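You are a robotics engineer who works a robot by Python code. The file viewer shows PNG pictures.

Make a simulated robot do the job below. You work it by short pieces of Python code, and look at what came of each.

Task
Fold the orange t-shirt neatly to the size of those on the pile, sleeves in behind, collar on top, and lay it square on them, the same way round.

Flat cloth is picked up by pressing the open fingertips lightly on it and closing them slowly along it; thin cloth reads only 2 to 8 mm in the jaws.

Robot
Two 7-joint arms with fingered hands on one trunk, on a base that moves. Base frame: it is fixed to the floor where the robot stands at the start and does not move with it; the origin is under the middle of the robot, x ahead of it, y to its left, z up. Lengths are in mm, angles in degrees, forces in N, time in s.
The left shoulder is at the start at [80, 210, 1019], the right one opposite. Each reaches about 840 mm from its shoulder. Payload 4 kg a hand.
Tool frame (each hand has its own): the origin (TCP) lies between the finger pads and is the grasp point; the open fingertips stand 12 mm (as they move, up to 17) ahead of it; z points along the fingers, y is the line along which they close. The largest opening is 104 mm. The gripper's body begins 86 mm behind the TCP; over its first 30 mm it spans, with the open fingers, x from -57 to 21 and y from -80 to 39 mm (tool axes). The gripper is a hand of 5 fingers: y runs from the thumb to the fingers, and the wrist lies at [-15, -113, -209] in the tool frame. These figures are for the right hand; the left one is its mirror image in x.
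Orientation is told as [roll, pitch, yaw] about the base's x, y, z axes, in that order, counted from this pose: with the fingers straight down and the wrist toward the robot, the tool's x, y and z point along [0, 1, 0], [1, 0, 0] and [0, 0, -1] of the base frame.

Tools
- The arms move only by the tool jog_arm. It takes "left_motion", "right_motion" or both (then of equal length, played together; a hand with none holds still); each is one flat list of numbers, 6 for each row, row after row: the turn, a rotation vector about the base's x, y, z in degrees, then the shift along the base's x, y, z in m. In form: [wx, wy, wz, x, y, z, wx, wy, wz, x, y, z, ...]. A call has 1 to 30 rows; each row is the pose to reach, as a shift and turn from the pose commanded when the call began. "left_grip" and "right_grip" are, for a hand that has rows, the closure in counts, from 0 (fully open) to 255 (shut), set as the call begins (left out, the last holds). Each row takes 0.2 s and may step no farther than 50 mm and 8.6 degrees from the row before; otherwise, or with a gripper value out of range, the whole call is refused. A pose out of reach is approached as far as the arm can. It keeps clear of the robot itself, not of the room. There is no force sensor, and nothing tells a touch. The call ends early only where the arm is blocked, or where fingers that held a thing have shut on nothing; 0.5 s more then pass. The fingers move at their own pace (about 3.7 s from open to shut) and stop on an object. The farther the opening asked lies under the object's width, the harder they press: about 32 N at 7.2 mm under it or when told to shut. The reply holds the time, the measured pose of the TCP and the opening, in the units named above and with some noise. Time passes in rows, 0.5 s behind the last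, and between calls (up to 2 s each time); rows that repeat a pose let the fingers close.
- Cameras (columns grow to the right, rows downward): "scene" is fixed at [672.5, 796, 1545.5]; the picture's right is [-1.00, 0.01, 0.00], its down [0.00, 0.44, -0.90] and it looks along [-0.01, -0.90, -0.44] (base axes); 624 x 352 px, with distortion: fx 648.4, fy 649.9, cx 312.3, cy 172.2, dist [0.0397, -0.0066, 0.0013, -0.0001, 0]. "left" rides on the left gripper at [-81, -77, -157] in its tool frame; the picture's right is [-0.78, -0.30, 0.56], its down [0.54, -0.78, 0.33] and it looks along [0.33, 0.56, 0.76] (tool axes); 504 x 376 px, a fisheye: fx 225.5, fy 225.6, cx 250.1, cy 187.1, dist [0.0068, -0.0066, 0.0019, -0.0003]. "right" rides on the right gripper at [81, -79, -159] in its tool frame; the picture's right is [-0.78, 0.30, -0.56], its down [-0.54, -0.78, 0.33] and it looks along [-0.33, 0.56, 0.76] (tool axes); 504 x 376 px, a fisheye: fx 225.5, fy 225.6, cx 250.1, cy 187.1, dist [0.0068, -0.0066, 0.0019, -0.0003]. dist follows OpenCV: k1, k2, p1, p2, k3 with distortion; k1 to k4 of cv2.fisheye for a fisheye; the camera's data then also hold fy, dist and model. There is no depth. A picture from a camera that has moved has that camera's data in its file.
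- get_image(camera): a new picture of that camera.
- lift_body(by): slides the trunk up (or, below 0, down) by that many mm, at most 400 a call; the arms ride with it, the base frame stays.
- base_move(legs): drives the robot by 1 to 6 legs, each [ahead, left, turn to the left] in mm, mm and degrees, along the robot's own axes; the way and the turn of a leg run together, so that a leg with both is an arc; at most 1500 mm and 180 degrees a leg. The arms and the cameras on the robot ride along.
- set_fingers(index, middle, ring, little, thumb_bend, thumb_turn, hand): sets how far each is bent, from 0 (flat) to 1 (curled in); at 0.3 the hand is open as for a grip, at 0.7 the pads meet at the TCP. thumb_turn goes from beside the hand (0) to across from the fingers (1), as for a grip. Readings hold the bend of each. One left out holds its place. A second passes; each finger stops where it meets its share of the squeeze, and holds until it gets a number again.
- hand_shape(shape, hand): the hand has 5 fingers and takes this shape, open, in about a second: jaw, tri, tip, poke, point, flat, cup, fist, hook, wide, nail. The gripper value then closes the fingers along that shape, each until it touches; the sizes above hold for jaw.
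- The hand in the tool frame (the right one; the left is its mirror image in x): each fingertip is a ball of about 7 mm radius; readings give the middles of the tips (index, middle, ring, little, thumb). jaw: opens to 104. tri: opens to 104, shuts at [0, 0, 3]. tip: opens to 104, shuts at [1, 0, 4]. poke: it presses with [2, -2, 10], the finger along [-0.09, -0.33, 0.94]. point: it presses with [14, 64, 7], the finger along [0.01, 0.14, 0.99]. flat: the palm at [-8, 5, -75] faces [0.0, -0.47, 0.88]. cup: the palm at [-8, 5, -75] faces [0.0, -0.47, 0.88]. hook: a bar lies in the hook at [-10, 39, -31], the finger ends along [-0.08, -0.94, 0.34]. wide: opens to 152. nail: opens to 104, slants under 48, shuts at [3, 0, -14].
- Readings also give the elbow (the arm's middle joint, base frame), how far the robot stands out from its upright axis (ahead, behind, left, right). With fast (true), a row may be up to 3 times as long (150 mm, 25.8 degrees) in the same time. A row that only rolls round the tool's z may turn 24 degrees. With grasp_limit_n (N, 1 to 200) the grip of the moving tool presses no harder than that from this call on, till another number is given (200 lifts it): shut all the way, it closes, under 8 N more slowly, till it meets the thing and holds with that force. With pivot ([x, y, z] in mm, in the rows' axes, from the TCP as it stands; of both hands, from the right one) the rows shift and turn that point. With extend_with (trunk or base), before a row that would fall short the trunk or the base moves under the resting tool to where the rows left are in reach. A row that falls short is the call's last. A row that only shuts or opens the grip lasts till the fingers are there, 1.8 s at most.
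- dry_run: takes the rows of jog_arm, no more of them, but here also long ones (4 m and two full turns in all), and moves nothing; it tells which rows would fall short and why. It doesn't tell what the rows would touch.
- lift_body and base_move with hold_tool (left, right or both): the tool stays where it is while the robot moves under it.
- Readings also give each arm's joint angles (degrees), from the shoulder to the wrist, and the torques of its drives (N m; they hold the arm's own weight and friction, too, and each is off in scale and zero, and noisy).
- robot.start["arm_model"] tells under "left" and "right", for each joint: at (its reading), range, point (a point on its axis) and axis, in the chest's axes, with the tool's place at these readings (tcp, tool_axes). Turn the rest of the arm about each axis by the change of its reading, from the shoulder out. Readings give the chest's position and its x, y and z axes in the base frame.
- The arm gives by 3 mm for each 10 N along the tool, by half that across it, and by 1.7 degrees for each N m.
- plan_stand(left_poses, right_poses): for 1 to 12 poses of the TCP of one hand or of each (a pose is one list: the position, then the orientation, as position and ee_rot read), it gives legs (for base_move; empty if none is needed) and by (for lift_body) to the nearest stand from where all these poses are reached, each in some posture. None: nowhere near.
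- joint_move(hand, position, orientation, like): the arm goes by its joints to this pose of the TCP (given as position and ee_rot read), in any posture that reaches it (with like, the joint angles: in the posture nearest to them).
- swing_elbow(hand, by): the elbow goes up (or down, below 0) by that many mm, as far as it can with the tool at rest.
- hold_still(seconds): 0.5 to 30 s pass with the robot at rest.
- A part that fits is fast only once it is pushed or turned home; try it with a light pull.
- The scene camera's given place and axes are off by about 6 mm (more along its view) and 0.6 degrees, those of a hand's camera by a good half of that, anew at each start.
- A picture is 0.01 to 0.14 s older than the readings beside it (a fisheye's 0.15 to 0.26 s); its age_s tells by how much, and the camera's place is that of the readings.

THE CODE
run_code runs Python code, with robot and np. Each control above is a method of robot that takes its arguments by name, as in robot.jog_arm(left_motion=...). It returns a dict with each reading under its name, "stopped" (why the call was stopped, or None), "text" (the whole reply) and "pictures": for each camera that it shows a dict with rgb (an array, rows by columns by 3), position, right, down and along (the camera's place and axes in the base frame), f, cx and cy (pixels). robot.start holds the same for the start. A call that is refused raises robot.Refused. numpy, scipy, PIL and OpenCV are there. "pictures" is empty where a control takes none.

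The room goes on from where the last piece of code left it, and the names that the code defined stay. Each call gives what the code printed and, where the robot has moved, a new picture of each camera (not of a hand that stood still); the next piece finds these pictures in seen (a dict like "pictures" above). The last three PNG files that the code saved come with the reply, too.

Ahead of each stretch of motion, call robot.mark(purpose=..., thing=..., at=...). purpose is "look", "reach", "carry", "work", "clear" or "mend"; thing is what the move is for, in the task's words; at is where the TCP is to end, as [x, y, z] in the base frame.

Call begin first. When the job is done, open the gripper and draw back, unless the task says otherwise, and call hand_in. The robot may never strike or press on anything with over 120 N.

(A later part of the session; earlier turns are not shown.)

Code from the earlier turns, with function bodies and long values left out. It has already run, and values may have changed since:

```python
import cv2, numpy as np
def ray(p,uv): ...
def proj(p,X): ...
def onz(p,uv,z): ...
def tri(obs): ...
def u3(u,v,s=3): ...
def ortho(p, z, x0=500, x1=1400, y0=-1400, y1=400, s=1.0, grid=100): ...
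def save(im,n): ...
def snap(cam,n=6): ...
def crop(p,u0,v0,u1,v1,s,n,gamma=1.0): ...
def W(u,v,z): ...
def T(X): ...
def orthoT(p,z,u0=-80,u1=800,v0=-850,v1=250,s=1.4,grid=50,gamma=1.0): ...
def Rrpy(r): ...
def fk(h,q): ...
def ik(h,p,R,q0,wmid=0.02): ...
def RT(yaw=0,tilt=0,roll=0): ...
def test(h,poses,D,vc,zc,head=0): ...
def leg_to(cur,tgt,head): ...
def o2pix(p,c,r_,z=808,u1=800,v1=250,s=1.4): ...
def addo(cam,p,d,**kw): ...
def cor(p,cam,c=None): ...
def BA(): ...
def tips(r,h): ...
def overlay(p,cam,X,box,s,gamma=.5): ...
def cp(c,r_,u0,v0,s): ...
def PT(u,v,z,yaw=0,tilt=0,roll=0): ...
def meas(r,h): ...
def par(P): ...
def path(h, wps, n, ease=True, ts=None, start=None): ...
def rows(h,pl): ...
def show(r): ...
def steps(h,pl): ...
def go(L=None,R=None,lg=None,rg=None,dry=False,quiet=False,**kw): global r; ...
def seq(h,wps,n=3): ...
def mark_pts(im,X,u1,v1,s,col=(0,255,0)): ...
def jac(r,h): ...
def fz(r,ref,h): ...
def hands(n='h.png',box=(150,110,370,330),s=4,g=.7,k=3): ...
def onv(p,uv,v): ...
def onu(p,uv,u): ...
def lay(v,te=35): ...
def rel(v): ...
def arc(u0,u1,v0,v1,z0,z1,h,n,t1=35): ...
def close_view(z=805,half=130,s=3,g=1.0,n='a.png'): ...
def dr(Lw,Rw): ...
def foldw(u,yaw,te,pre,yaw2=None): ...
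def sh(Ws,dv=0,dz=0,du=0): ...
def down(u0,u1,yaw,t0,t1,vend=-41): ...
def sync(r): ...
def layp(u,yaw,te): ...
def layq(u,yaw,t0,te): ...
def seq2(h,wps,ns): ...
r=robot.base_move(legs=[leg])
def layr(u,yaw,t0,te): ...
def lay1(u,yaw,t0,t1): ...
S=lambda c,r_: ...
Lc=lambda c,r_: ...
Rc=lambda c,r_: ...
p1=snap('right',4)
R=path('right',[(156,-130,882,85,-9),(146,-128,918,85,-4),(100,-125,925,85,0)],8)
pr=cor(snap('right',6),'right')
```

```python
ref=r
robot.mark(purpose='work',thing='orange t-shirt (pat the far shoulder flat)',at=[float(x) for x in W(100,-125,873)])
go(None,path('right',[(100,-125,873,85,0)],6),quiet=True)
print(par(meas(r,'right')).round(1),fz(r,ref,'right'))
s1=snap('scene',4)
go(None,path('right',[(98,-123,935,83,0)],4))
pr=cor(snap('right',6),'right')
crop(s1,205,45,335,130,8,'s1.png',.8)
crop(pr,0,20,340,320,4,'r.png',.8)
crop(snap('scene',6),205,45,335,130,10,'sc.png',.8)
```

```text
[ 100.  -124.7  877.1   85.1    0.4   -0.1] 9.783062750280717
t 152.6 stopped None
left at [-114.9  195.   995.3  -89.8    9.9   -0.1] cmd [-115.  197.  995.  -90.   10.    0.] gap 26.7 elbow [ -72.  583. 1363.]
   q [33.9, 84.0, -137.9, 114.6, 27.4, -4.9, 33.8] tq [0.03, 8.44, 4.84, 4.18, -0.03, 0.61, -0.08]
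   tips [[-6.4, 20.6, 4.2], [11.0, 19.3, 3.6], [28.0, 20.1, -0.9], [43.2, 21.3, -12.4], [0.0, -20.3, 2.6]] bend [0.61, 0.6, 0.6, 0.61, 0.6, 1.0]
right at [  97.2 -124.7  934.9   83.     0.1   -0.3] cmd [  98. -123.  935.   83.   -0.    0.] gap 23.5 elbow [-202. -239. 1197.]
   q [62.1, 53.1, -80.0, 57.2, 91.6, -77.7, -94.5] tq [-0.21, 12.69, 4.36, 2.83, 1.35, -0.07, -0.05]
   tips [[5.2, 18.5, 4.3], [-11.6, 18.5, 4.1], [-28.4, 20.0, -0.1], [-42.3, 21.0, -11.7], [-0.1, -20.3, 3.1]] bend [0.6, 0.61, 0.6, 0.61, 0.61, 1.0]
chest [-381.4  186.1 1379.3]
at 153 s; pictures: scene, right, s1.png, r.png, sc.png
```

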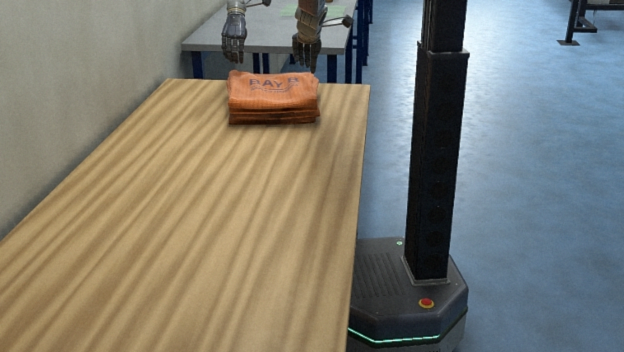

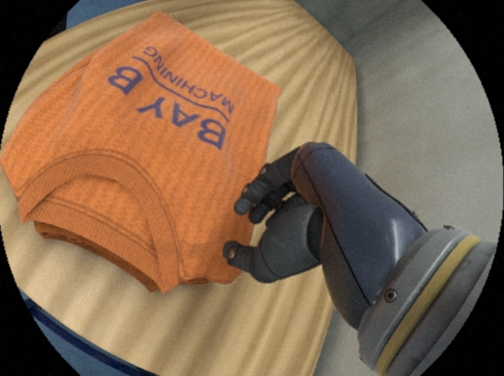

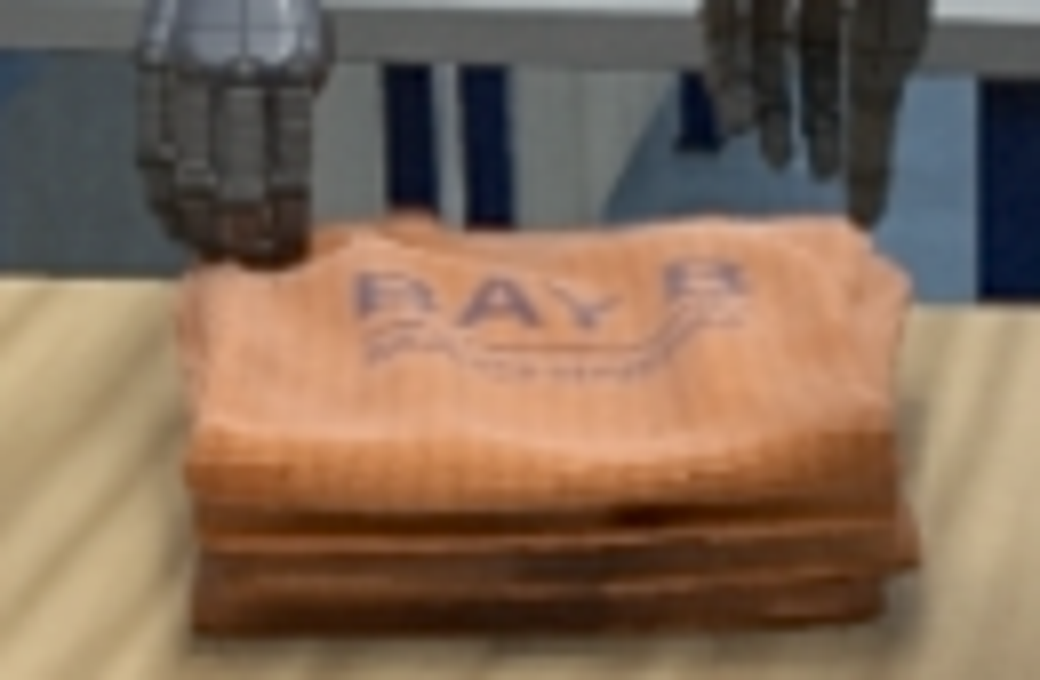

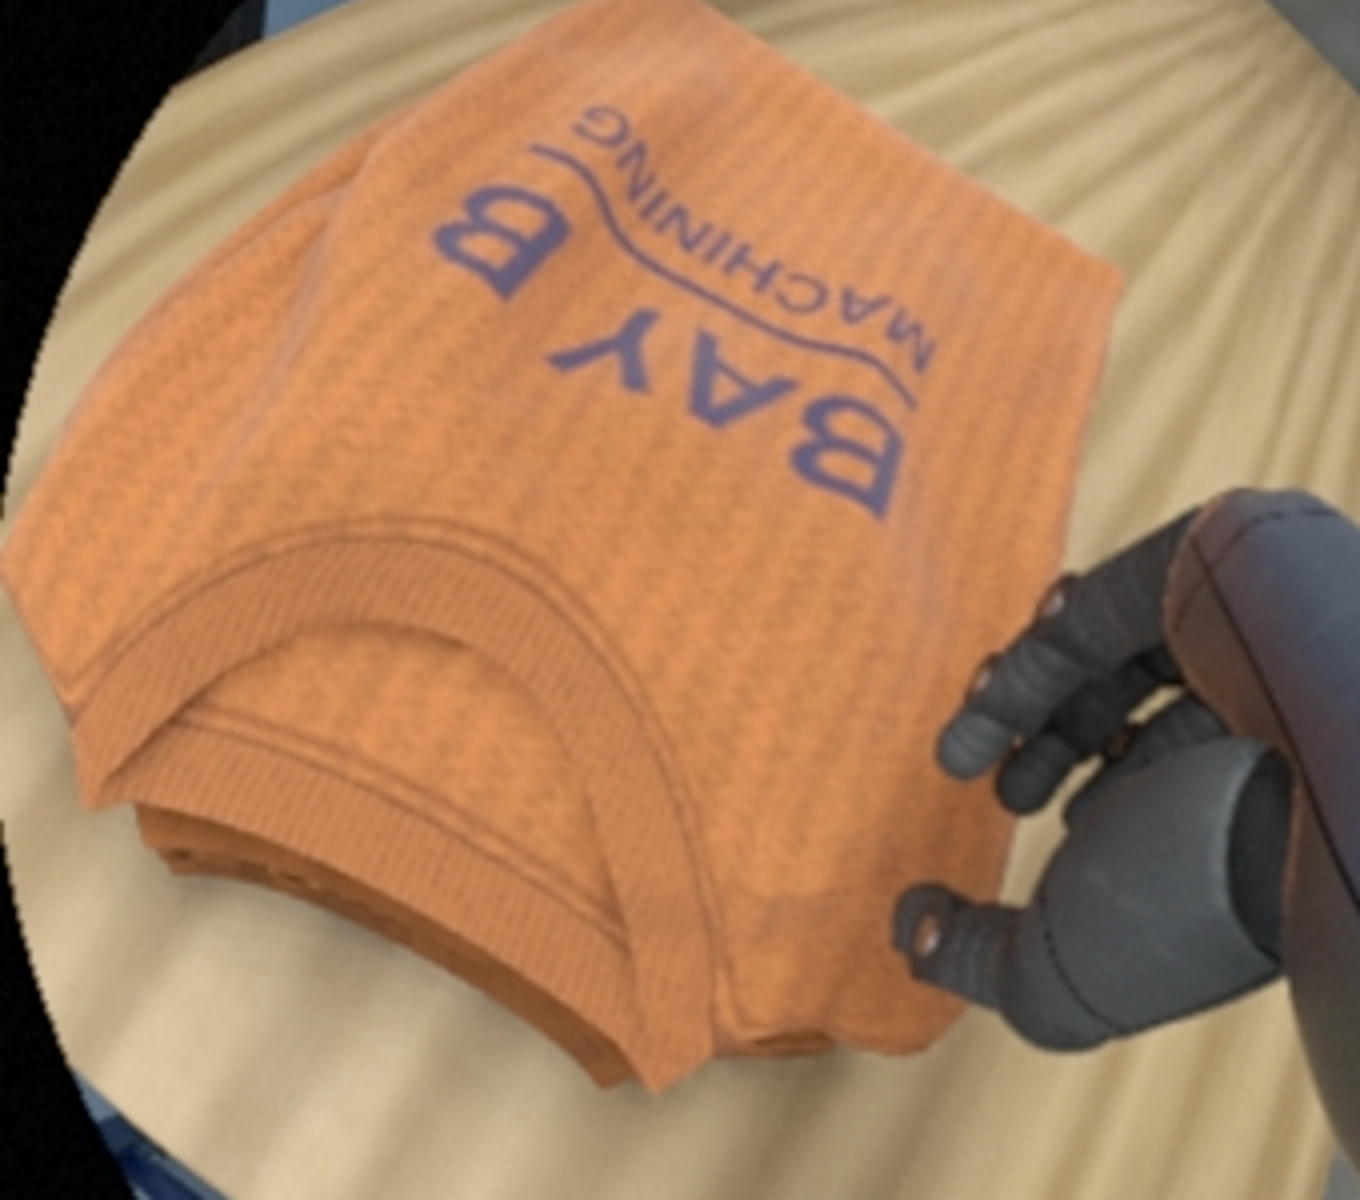

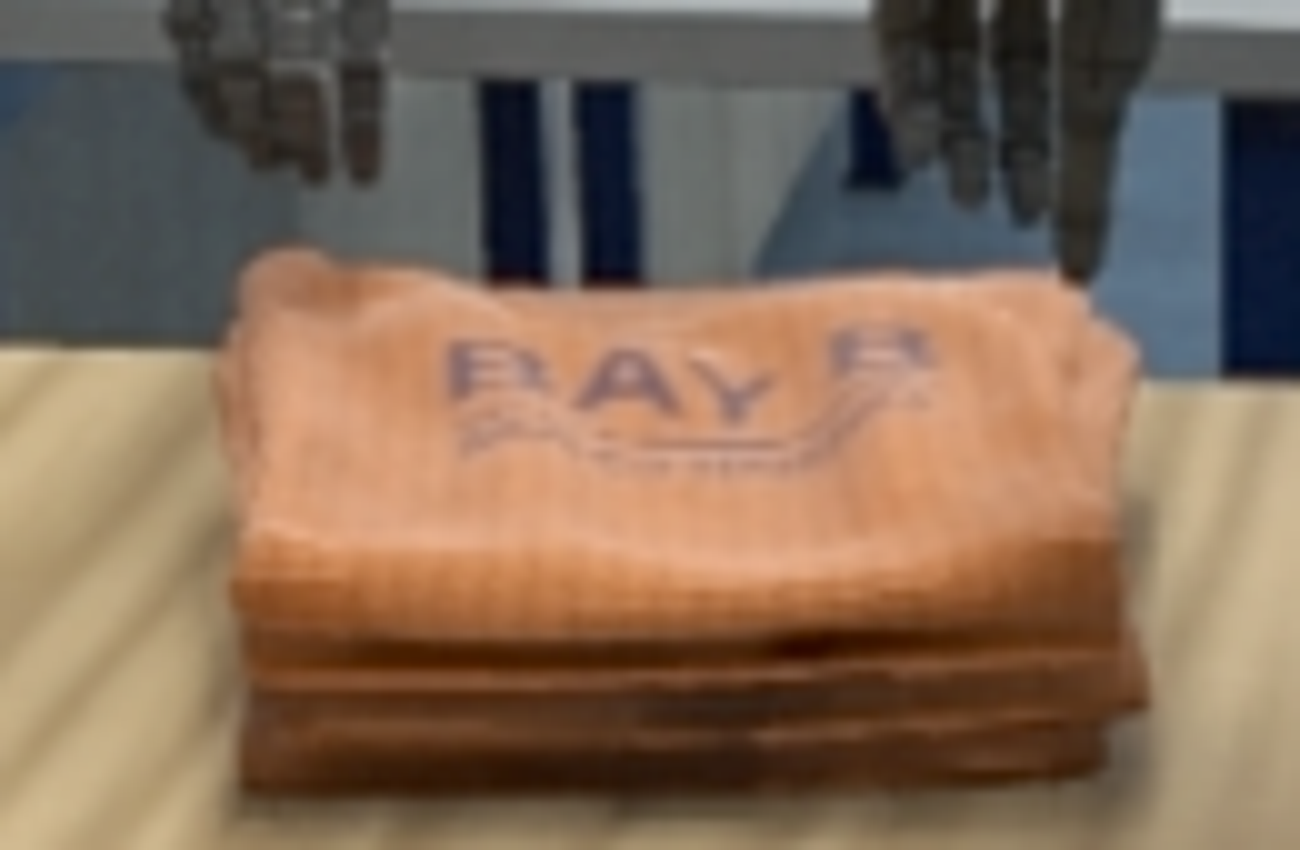

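```python
n_=np.array([0,-.47,.88]);n_/=np.linalg.norm(n_)
def palm(h,u,v,z,yaw,tilt=28.1):
    # TCP parameters that put the palm's centre at (u,v,z)
    p,Rm=PT(0,0,0,yaw,tilt,0);c=np.array([-8 if h=='right' else 8,5,-75.])
    d=T(p+Rm@c)
    return (u-d[0],v-d[1],z-d[2],yaw,tilt)
for yawR in (75,60):
  print(yawR)
  dr([palm('left',-85,65,930,-90),palm('left',-85,65,872,-90),palm('left',-85,65,915,-90),palm('left',-230,-15,900,-90),palm('left',-230,-15,851,-90),palm('left',-188,-15,851,-90)],
   [palm('right',45,-75,930,yawR),palm('right',45,-75,872,yawR),palm('right',45,-75,915,yawR),palm('right',45,-120,1000,yawR),palm('right',45,-120,1000,yawR),palm('right',45,-120,1000,yawR)])
print(palm('left',-85,65,872,-90),palm('right',45,-75,872,70))
```

```text
75
every row is in reach
60
every row is in reach
(np.float64(-93.00000000000001), np.float64(34.08474323863253), np.float64(803.4854256425779), -90, 28.1) (np.float64(48.0560995821855), np.float64(-43.21300020503614), np.float64(803.4854256425779), 70, 28.1)
at 153 s; pictures: scene
```

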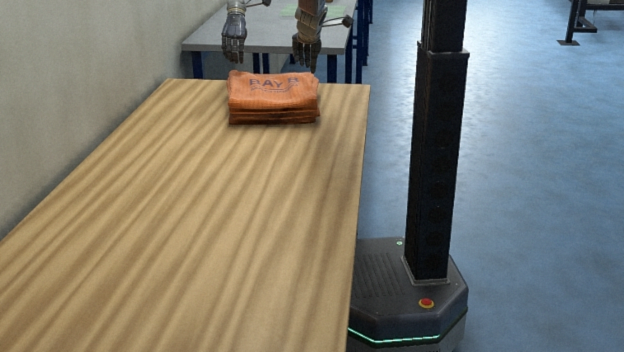

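```python
robot.mark(purpose='reach',thing='orange t-shirt (humps on its chest)',at=[float(x) for x in W(*palm('right',50,-70,925,75)[:3])])
try:
    r=robot.hand_shape(shape='flat',hand='both')
except robot.Refused as e:
    print(e)
    r=robot.hand_shape(shape='flat',hand='right');r=robot.hand_shape(shape='flat',hand='left')
show(r)
for h in ('left','right'):
    t=np.array(r[h+'_fingertips']);print(h,(t@n_).round(1),(t@np.array([0,n_[2],-n_[1]])).round(1))
```

```text
no such shape or hand
t 154.4 stopped None
left at [-115.2  195.   995.4  -89.8    9.9   -0.1] cmd [-115.  197.  995.  -90.   10.    0.] gap 96.0 elbow [ -72.  583. 1363.]
   q [33.9, 84.0, -137.9, 114.6, 27.4, -5.0, 33.8] tq [0.11, 8.69, 5.36, 4.22, 0.03, 0.78, -0.09]
   tips [[-11.1, 92.6, -19.1], [10.3, 98.8, -13.0], [33.8, 94.2, -22.0], [54.2, 70.7, -30.7], [-45.0, 54.3, -46.5]] bend [0.05, 0.05, 0.02, 0.09, 0.33, 0.1]
right at [  97.  -124.7  934.5   83.     0.1   -0.2] cmd [  98. -123.  935.   83.   -0.    0.] gap 96.0 elbow [-202. -239. 1196.]
   q [62.1, 53.1, -80.0, 57.1, 91.6, -77.7, -94.5] tq [0.2, 13.03, 4.67, 2.81, 1.4, -0.09, -0.01]
   tips [[10.9, 95.2, -24.9], [-10.9, 105.5, -19.3], [-31.6, 98.5, -24.3], [-55.0, 76.5, -35.9], [40.9, 57.0, -46.1]] bend [0.01, 0.0, 0.0, 0.0, 0.7, 0.0]
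chest [-381.5  186.1 1379.3]
left [-60.5 -58.  -63.8 -60.4 -66.6] [72.7 81.  72.7 47.9 26. ]
right [-66.8 -66.7 -67.8 -67.7 -67.5] [72.2 84.  75.4 50.6 28.6]
at 154 s; pictures: scene, right, left
```

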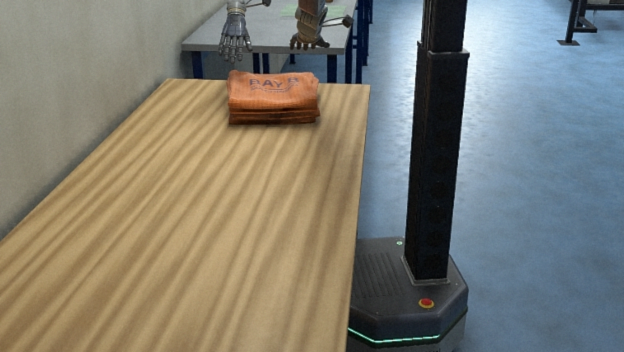

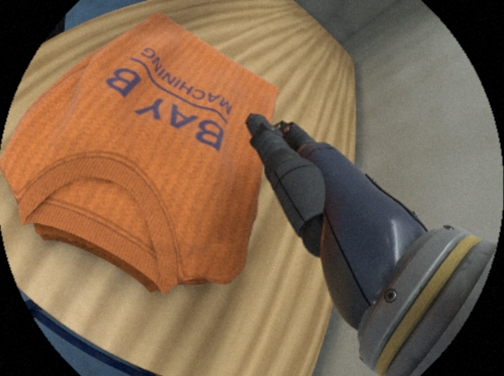

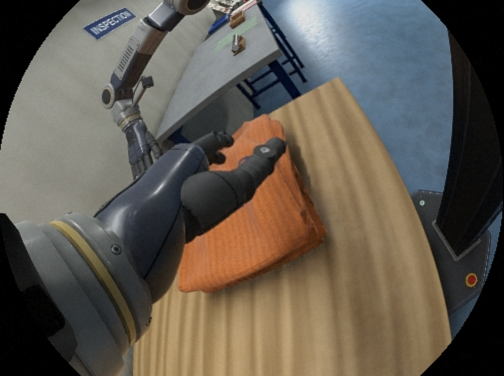

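```python
Lp=lambda z,u=-80,v=50:palm('left',u,v,z,-90,24)
Rp=lambda z,u=50,v=-70:palm('right',u,v,z,80,24)
print(np.round(Lp(935)),np.round(Rp(935)))
L=path('left',[Lp(935)],9);R=path('right',[Rp(935)],9)
go(L,R,dry=True)
go(L,R)
ref=r
for h in ('left','right'):
    p,Rm=meas(r,h);print(h,[T(p+Rm@np.array(t)).round().tolist() for t in r[h+'_fingertips']])
crop(snap('scene',6),195,30,355,130,8,'sc.png',.8)
```

```text
[-88.  24. 864. -90.  24.] [ 47. -43. 864.  80.  24.]
[(np.float64(30.218229477222984), np.float64(1.9374514555969125)), (np.float64(16.377850581273407), np.float64(3.347185577343669))]
every row is in reach
left fingertips at the last pose, as now bent (base frame): [[707.0, -1293.0, 920.0], [730.0, -1301.0, 917.0], [751.0, -1291.0, 924.0], [771.0, -1263.0, 922.0], [669.0, -1251.0, 930.0]]
right fingertips at the last pose, as now bent (base frame): [[846.0, -1193.0, 926.0], [869.0, -1183.0, 925.0], [890.0, -1195.0, 926.0], [910.0, -1221.0, 928.0], [813.0, -1235.0, 930.0]]
t 157.3 stopped None
left at [-87.8  22.  865.2 -90.   23.8  -0.2] cmd [-88.   24.1 864.5 -90.   24.    0. ] gap 96.0 elbow [ -84.  455. 1188.]
   q [8.6, 48.3, -122.2, 68.1, 21.5, 10.4, 28.5] tq [-0.62, 8.72, 5.36, 4.65, 0.33, 0.94, -0.03]
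   tips [[-10.2, 96.0, -25.4], [10.8, 106.1, -20.3], [33.0, 97.8, -24.0], [55.5, 75.5, -35.7], [-41.2, 56.6, -48.0]] bend [0.0, 0.0, 0.0, 0.0, 0.7, 0.0]
right at [ 45.8 -44.9 864.   79.9  24.1   0. ] cmd [ 46.6 -43.1 864.5  80.   24.   -0. ] gap 96.0 elbow [-245. -185. 1133.]
   q [66.0, 35.8, -75.9, 46.3, 102.5, -79.3, -115.3] tq [-0.16, 10.3, 3.15, 3.74, 1.66, -0.43, -0.01]
   tips [[10.9, 95.2, -24.9], [-10.9, 105.5, -19.3], [-31.6, 98.5, -24.3], [-55.0, 76.5, -35.9], [40.9, 57.0, -46.1]] bend [0.01, 0.0, 0.0, 0.0, 0.7, 0.0]
chest [-381.9  185.6 1379.2]
left [[-98.0, -56.0, 927.0], [-77.0, -67.0, 927.0], [-55.0, -58.0, 927.0], [-32.0, -33.0, 928.0], [-129.0, -10.0, 932.0]]
right [[49.0, 33.0, 926.0], [72.0, 40.0, 925.0], [91.0, 28.0, 926.0], [110.0, -0.0, 928.0], [11.0, -5.0, 929.0]]
at 157 s; pictures: scene, right, left, sc.png
```

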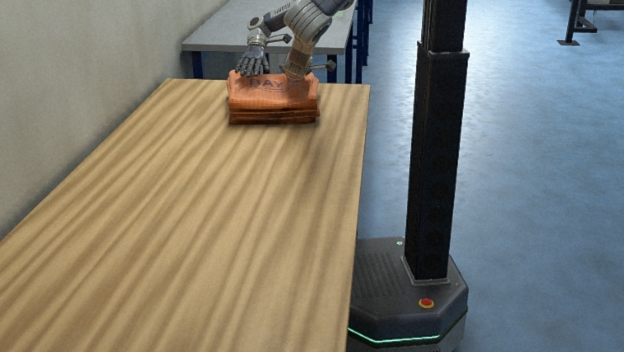

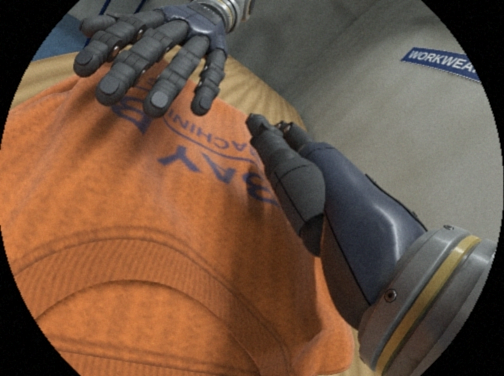

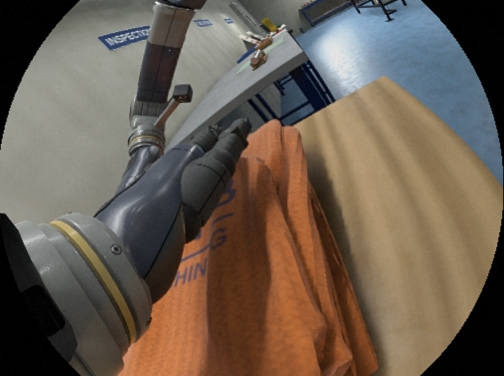

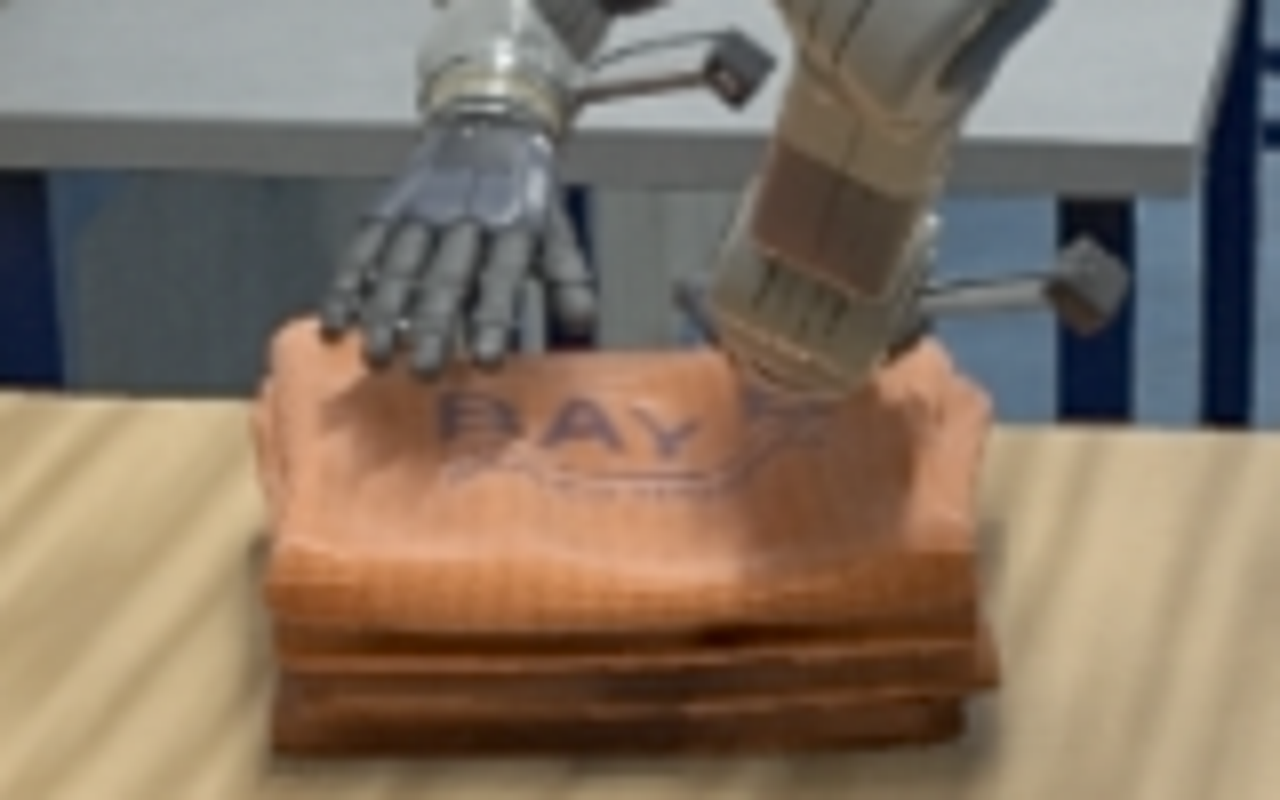

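```python
robot.mark(purpose='work',thing='orange t-shirt (pat it flat)',at=[float(x) for x in W(*Rp(884)[:3])])
go(path('left',[Lp(884)],6),path('right',[Rp(884)],6))
for h in ('left','right'):
    p,Rm=meas(r,h);print(h,round(fz(r,ref,h),1),[T(p+Rm@np.array(t)).round().tolist() for t in r[h+'_fingertips']])
crop(snap('scene',6),195,30,355,130,8,'sc.png',.8)
```

```text
t 158.9 stopped None
left at [-87.9  22.6 815.4 -90.1  24.2   0.1] cmd [-88.   24.1 813.5 -90.   24.    0. ] gap 96.0 elbow [-103.  433. 1163.]
   q [3.6, 41.9, -119.9, 54.6, 20.3, 18.3, 26.9] tq [-0.23, 7.21, 2.89, 3.68, 0.04, 0.46, -0.22]
   tips [[-10.2, 96.0, -25.4], [11.2, 107.3, -20.1], [33.0, 97.8, -24.0], [55.5, 75.5, -35.7], [-41.2, 56.6, -48.0]] bend [0.0, 0.0, 0.0, 0.0, 0.7, 0.0]
right at [ 45.4 -44.7 814.5  79.9  24.4  -0. ] cmd [ 46.6 -43.1 813.5  80.   24.   -0. ] gap 96.0 elbow [-212. -169. 1133.]
   q [54.0, 36.1, -69.9, 28.3, 107.0, -78.7, -127.5] tq [-0.18, 10.64, 2.3, 2.73, 1.0, -0.41, -0.04]
   tips [[10.9, 95.2, -24.9], [-10.9, 105.5, -19.3], [-31.6, 98.5, -24.3], [-55.0, 76.5, -35.9], [40.9, 57.0, -46.1]] bend [0.0, 0.0, 0.0, 0.0, 0.7, 0.0]
chest [-382.3  185.8 1379.2]
left 6.1 [[-98.0, -55.0, 878.0], [-77.0, -67.0, 878.0], [-55.0, -57.0, 877.0], [-33.0, -32.0, 879.0], [-129.0, -9.0, 882.0]]
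right 2.3 [[48.0, 32.0, 877.0], [72.0, 40.0, 876.0], [90.0, 28.0, 877.0], [109.0, -0.0, 879.0], [11.0, -5.0, 880.0]]
at 160 s; pictures: scene, right, left, sc.png
```

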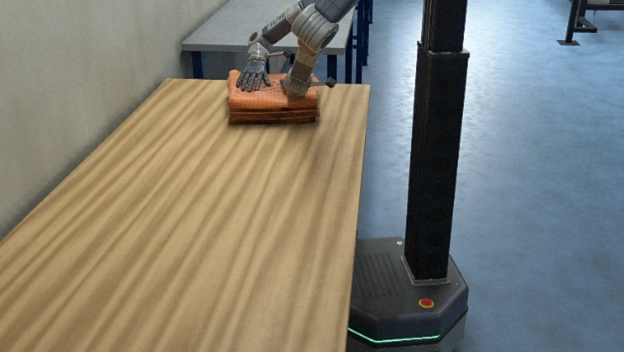

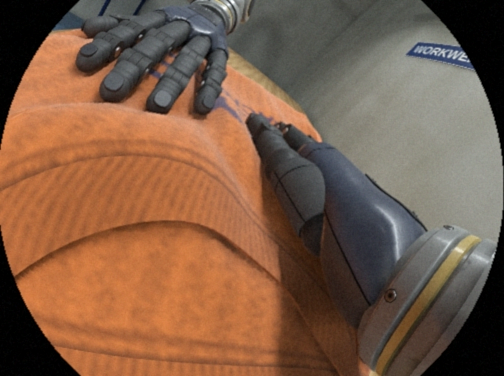

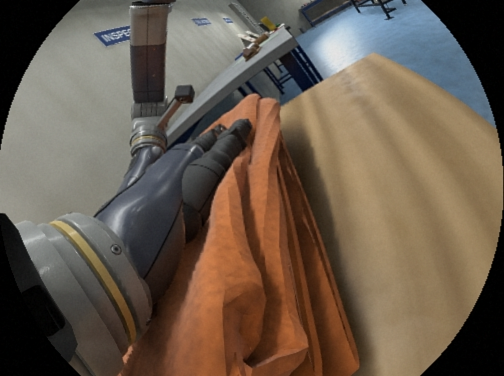

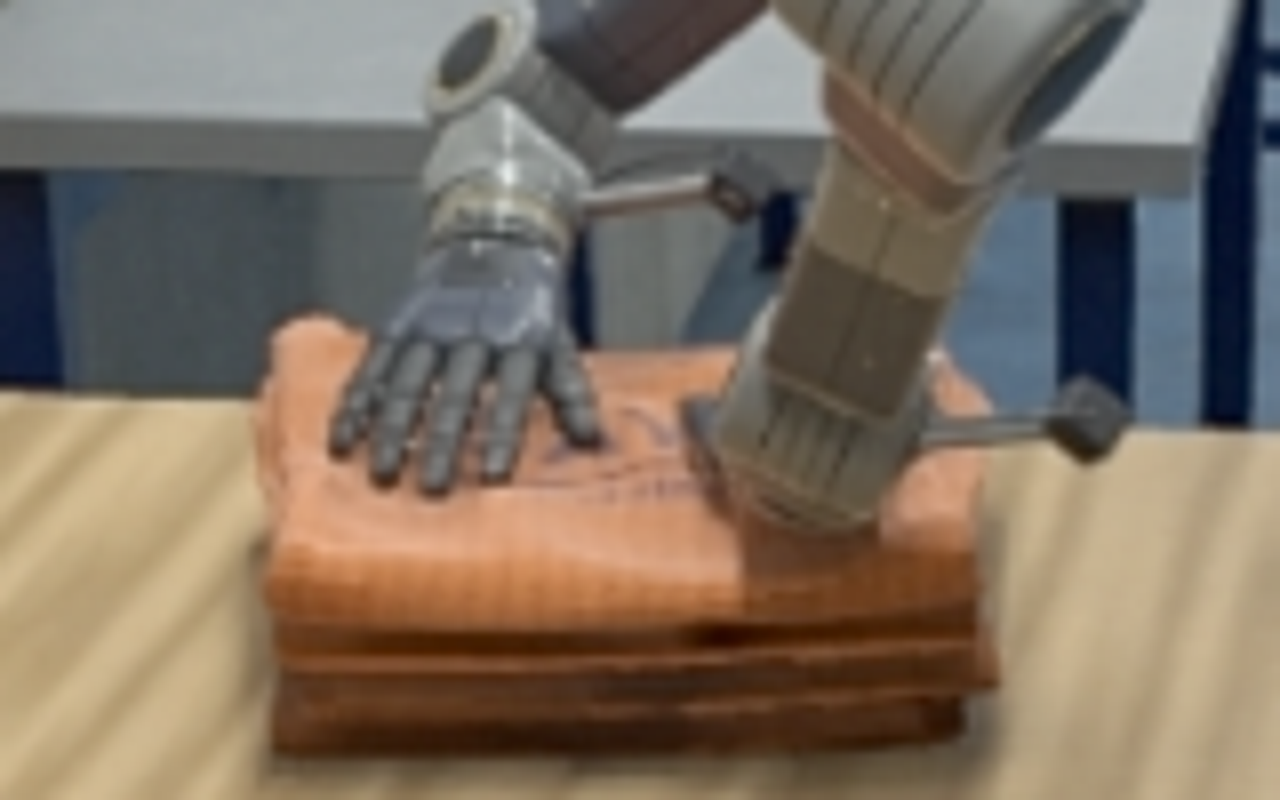

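```python
go(path('left',[Lp(881)],2,ease=False),path('right',[Rp(878)],2,ease=False),quiet=True)
print([round(fz(r,ref,h),1) for h in ('left','right')])
Le=lambda u,z,v=-15,yaw=-96:palm('left',u,v,z,yaw,24)
robot.mark(purpose='reach',thing='orange t-shirt (bulge on its near side)',at=[float(x) for x in W(*Le(-232,925)[:3])])
L=path('left',[Lp(925),Le(-150,945,v=20,yaw=-93),Le(-232,925)],12)
Rw=[Rp(925),(70,-75,905,82,14),(100,-125,985,86,2)]
R=path('right',Rw,12)
go(L,R,dry=True)
go(L,R)
pr=cor(snap('right',6),'right');pl=cor(snap('left',6),'left')
save(orthoT(pr,872,u0=-200,u1=200,v0=-240,v1=200,s=2.6),'o.png')
crop(pl,100,40,400,376,4,'l.png',.8)
crop(snap('scene',6),205,45,365,130,8,'sc.png',.8)
```

```text
[7.8, 7.8]
[(np.float64(28.848143079598582), np.float64(1.1070578167928955)), (np.float64(23.946151330027195), np.float64(4.3944249642182935))]
every row is in reach
left fingertips at the last pose, as now bent (base frame): [[550.0, -1373.0, 918.0], [572.0, -1383.0, 916.0], [594.0, -1374.0, 917.0], [617.0, -1348.0, 918.0], [524.0, -1326.0, 921.0]]
right fingertips at the last pose, as now bent (base frame): [[898.0, -1252.0, 1014.0], [920.0, -1242.0, 1009.0], [943.0, -1250.0, 1013.0], [965.0, -1272.0, 1025.0], [870.0, -1294.0, 1034.0]]
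t 164.3 stopped None
left at [-242.6  -41.4  855.   -96.    23.8    0.3] cmd [-242.7  -40.   854.5  -96.    24.     0. ] gap 96.0 elbow [-168.  421. 1115.]
   q [0.1, 26.9, -109.2, 71.0, 10.8, -3.8, 17.6] tq [0.26, 3.86, 3.55, 7.3, -0.02, 0.92, -0.1]
   tips [[-10.5, 95.8, -23.4], [9.7, 106.5, -19.3], [32.8, 97.6, -23.5], [55.5, 75.5, -35.7], [-41.1, 56.9, -46.6]] bend [0.01, 0.0, 0.01, 0.0, 0.7, 0.0]
right at [ 100.  -127.   984.8   85.8    2.1    0.1] cmd [ 100. -125.  985.   86.    2.    0.] gap 0.0 elbow [-196. -251. 1216.]
   q [62.2, 57.8, -78.3, 59.9, 95.9, -83.6, -93.0] tq [0.19, 12.96, 4.6, 2.84, 1.44, -0.07, 0.01]
   tips [[11.5, 93.1, -21.1], [-11.4, 106.2, -19.6], [-32.1, 95.0, -19.5], [-55.4, 76.0, -36.2], [40.9, 57.0, -46.1]] bend [0.01, 0.0, 0.01, 0.0, 0.32, 0.0]
chest [-382.   185.1 1379.2]
at 164 s; pictures: scene, right, left, o.png, l.png, sc.png
```

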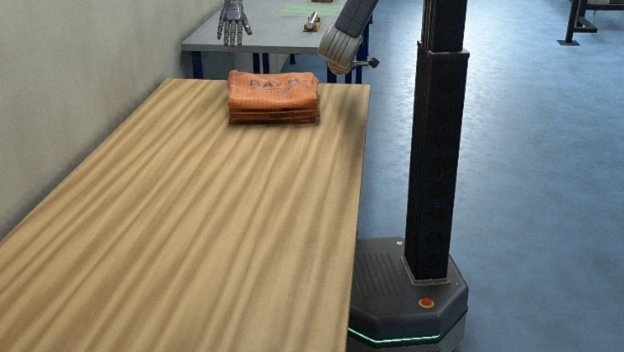

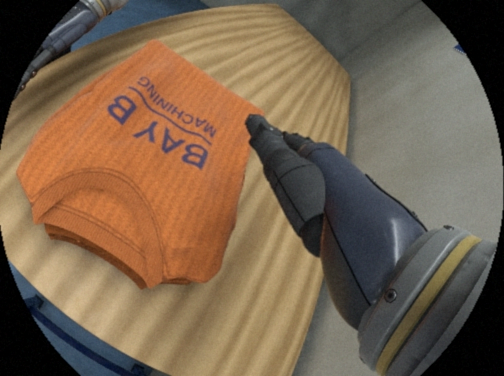

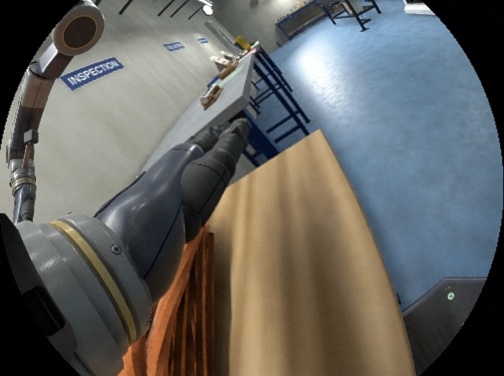

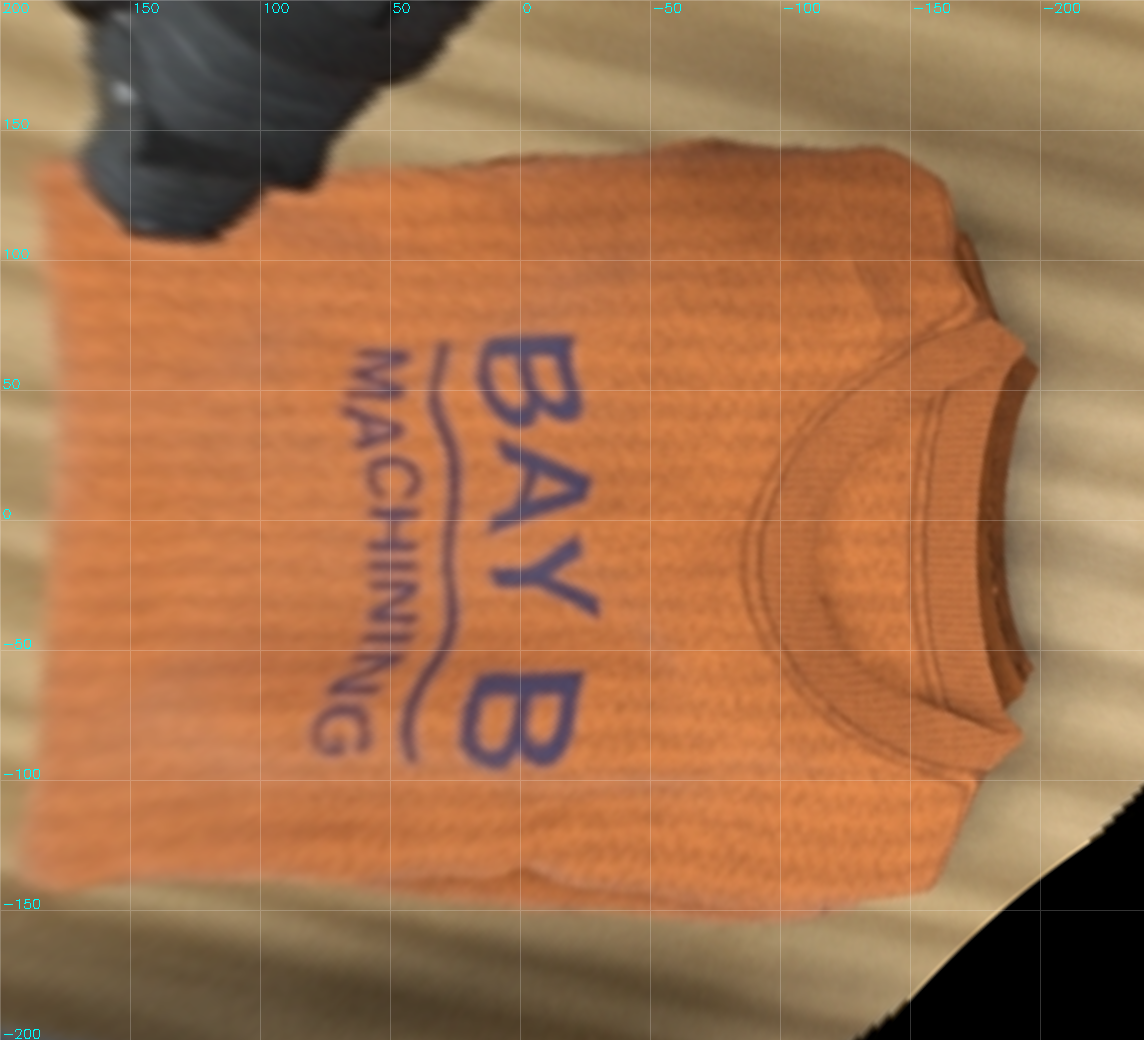

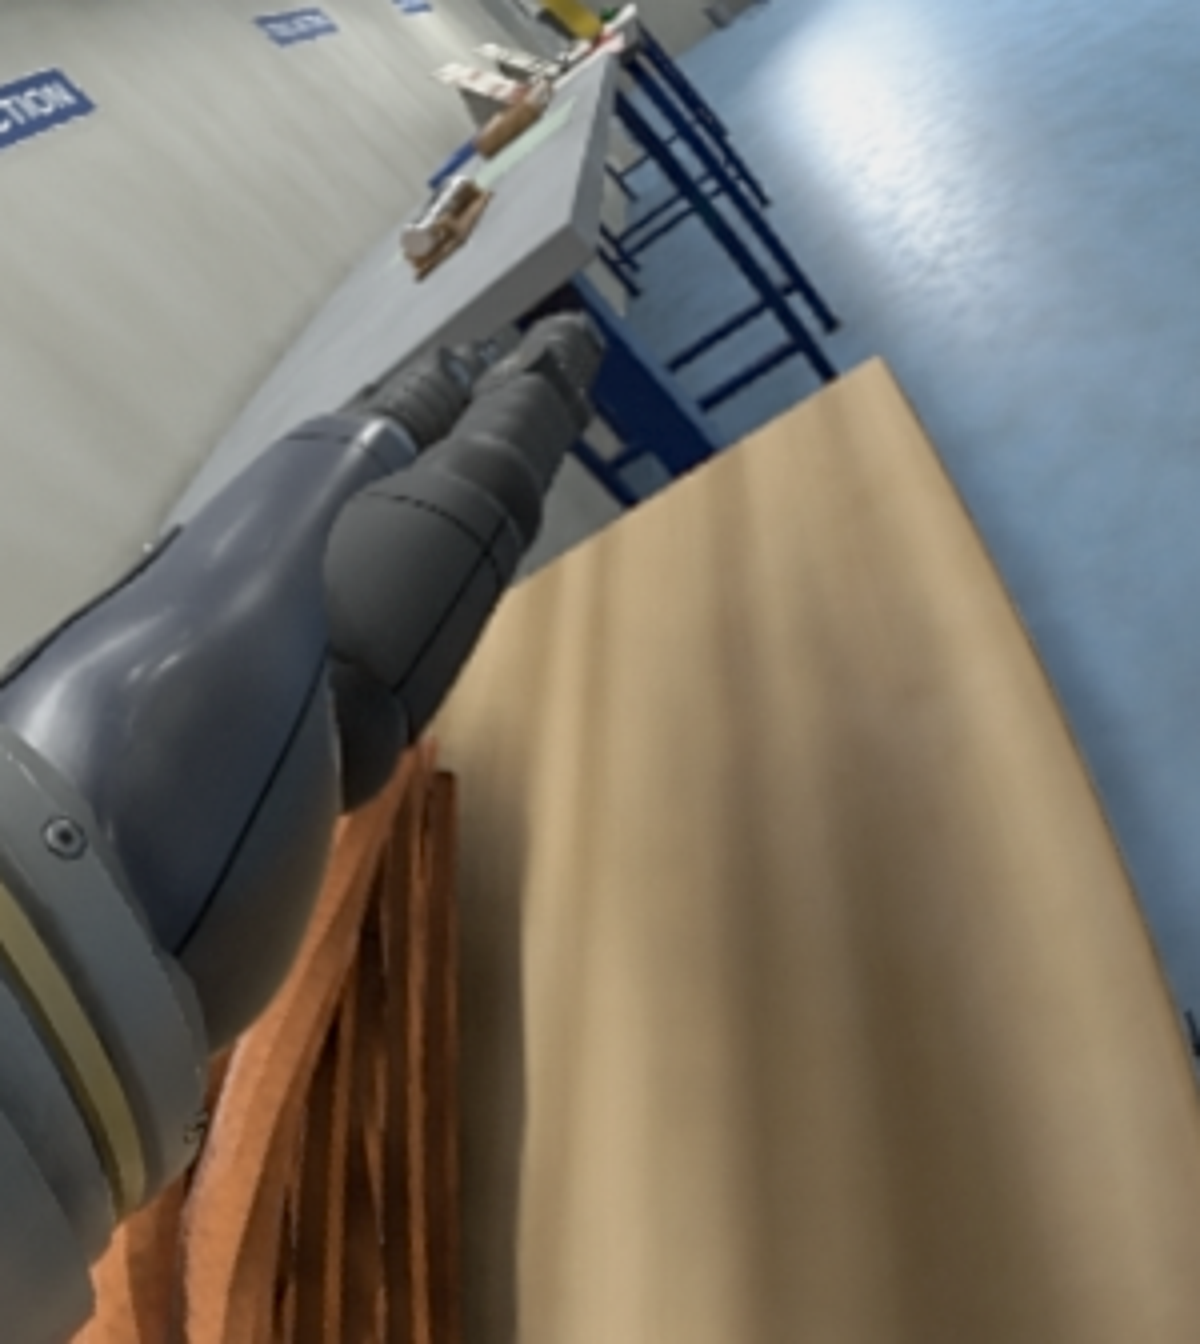

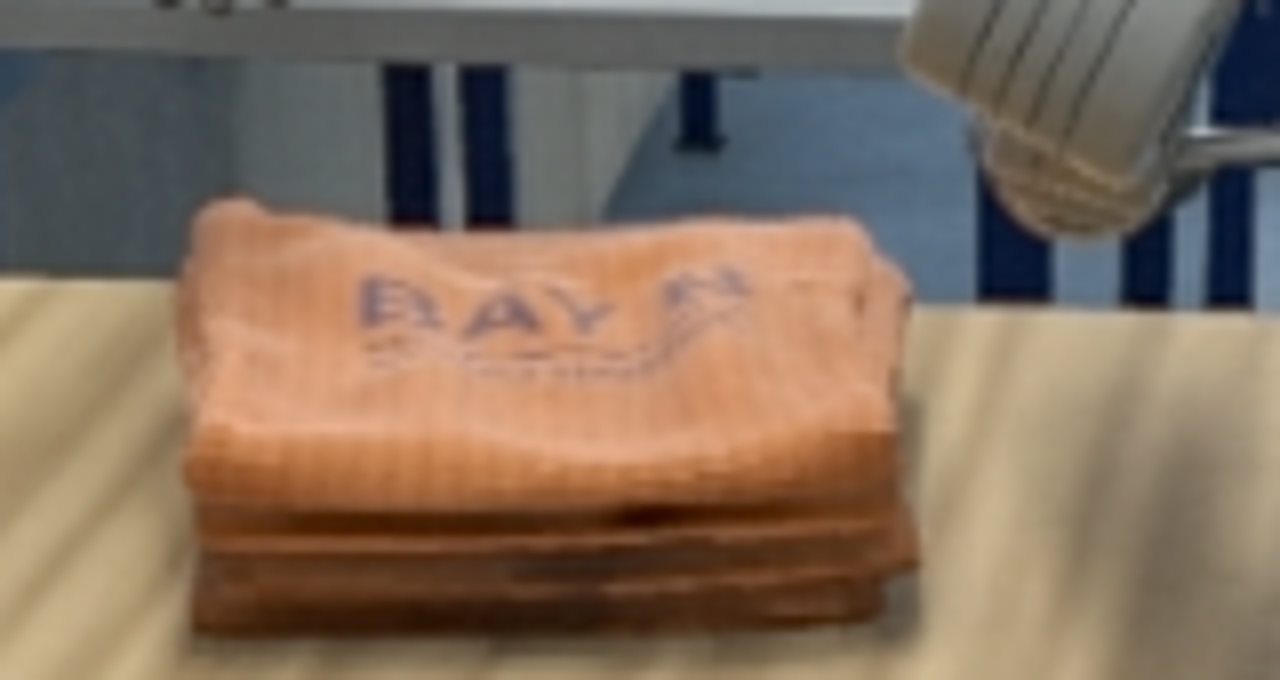

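```python
Le=lambda u,z,v=-18,yaw=-92,tilt=27:palm('left',u,v,z,yaw,tilt)
def little(w):
    p,Rm=PT(*w,0);return T(p+Rm@np.array([55.5,75.5,-35.7])).round(1)
print(little(Le(-226,859)),little(Le(-189,860)))
robot.mark(purpose='reach',thing='orange t-shirt (bulge on its near side)',at=[float(x) for x in W(*Le(-222,859)[:3])])
L=path('left',[Le(-229,880),Le(-222,859)],7)
go(L,None,dry=True)
go(L,None)
ref=r
pr=cor(snap('right',6),'right');pl=cor(snap('left',6),'left')
crop(pr,0,20,200,240,5,'r.png',.8)
crop(pl,100,60,400,376,4,'l.png',.8)
crop(snap('scene',6),205,45,365,130,8,'sc.png',.8)
```

```text
[-181.3 -100.3  856. ] [-144.3 -100.3  857. ]
[(np.float64(11.881522990074275), np.float64(1.8407024654638806))]
every row is in reach
left fingertips at the last pose, as now bent (base frame): [[569.0, -1375.0, 855.0], [590.0, -1385.0, 856.0], [612.0, -1374.0, 856.0], [633.0, -1347.0, 856.0], [537.0, -1332.0, 858.0]]
t 166.1 stopped None
left at [-230.8  -49.3  790.9  -92.3   26.8    0.2] cmd [-231.   -47.3  789.9  -92.    27.     0. ] gap 96.0 elbow [-209.  396. 1096.]
   q [-14.3, 19.0, -90.6, 50.0, 8.2, 12.0, 13.8] tq [-0.54, 4.46, 2.82, 6.3, 0.14, 1.01, -0.12]
   tips [[-10.5, 95.8, -23.4], [9.7, 106.5, -19.3], [32.8, 97.6, -23.5], [55.5, 75.5, -35.7], [-41.1, 56.9, -46.6]] bend [0.01, 0.0, 0.01, 0.0, 0.7, 0.0]
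right at [  99.3 -127.   984.9   85.8    2.1    0.1] cmd [ 100. -125.  985.   86.    2.    0.] gap 0.0 elbow [-196. -251. 1216.]
   q [62.3, 57.8, -78.3, 60.0, 95.8, -83.6, -92.9] tq [0.07, 13.43, 4.54, 2.74, 1.45, -0.05, 0.02]
   tips [[9.8, 92.4, -19.8], [-11.4, 106.2, -19.6], [-32.1, 95.0, -19.5], [-55.4, 76.0, -36.2], [40.9, 57.0, -46.1]] bend [0.02, 0.0, 0.01, 0.0, 0.32, 0.0]
chest [-382.2  184.9 1379.2]
at 166 s; pictures: scene, left, r.png, l.png, sc.png
```

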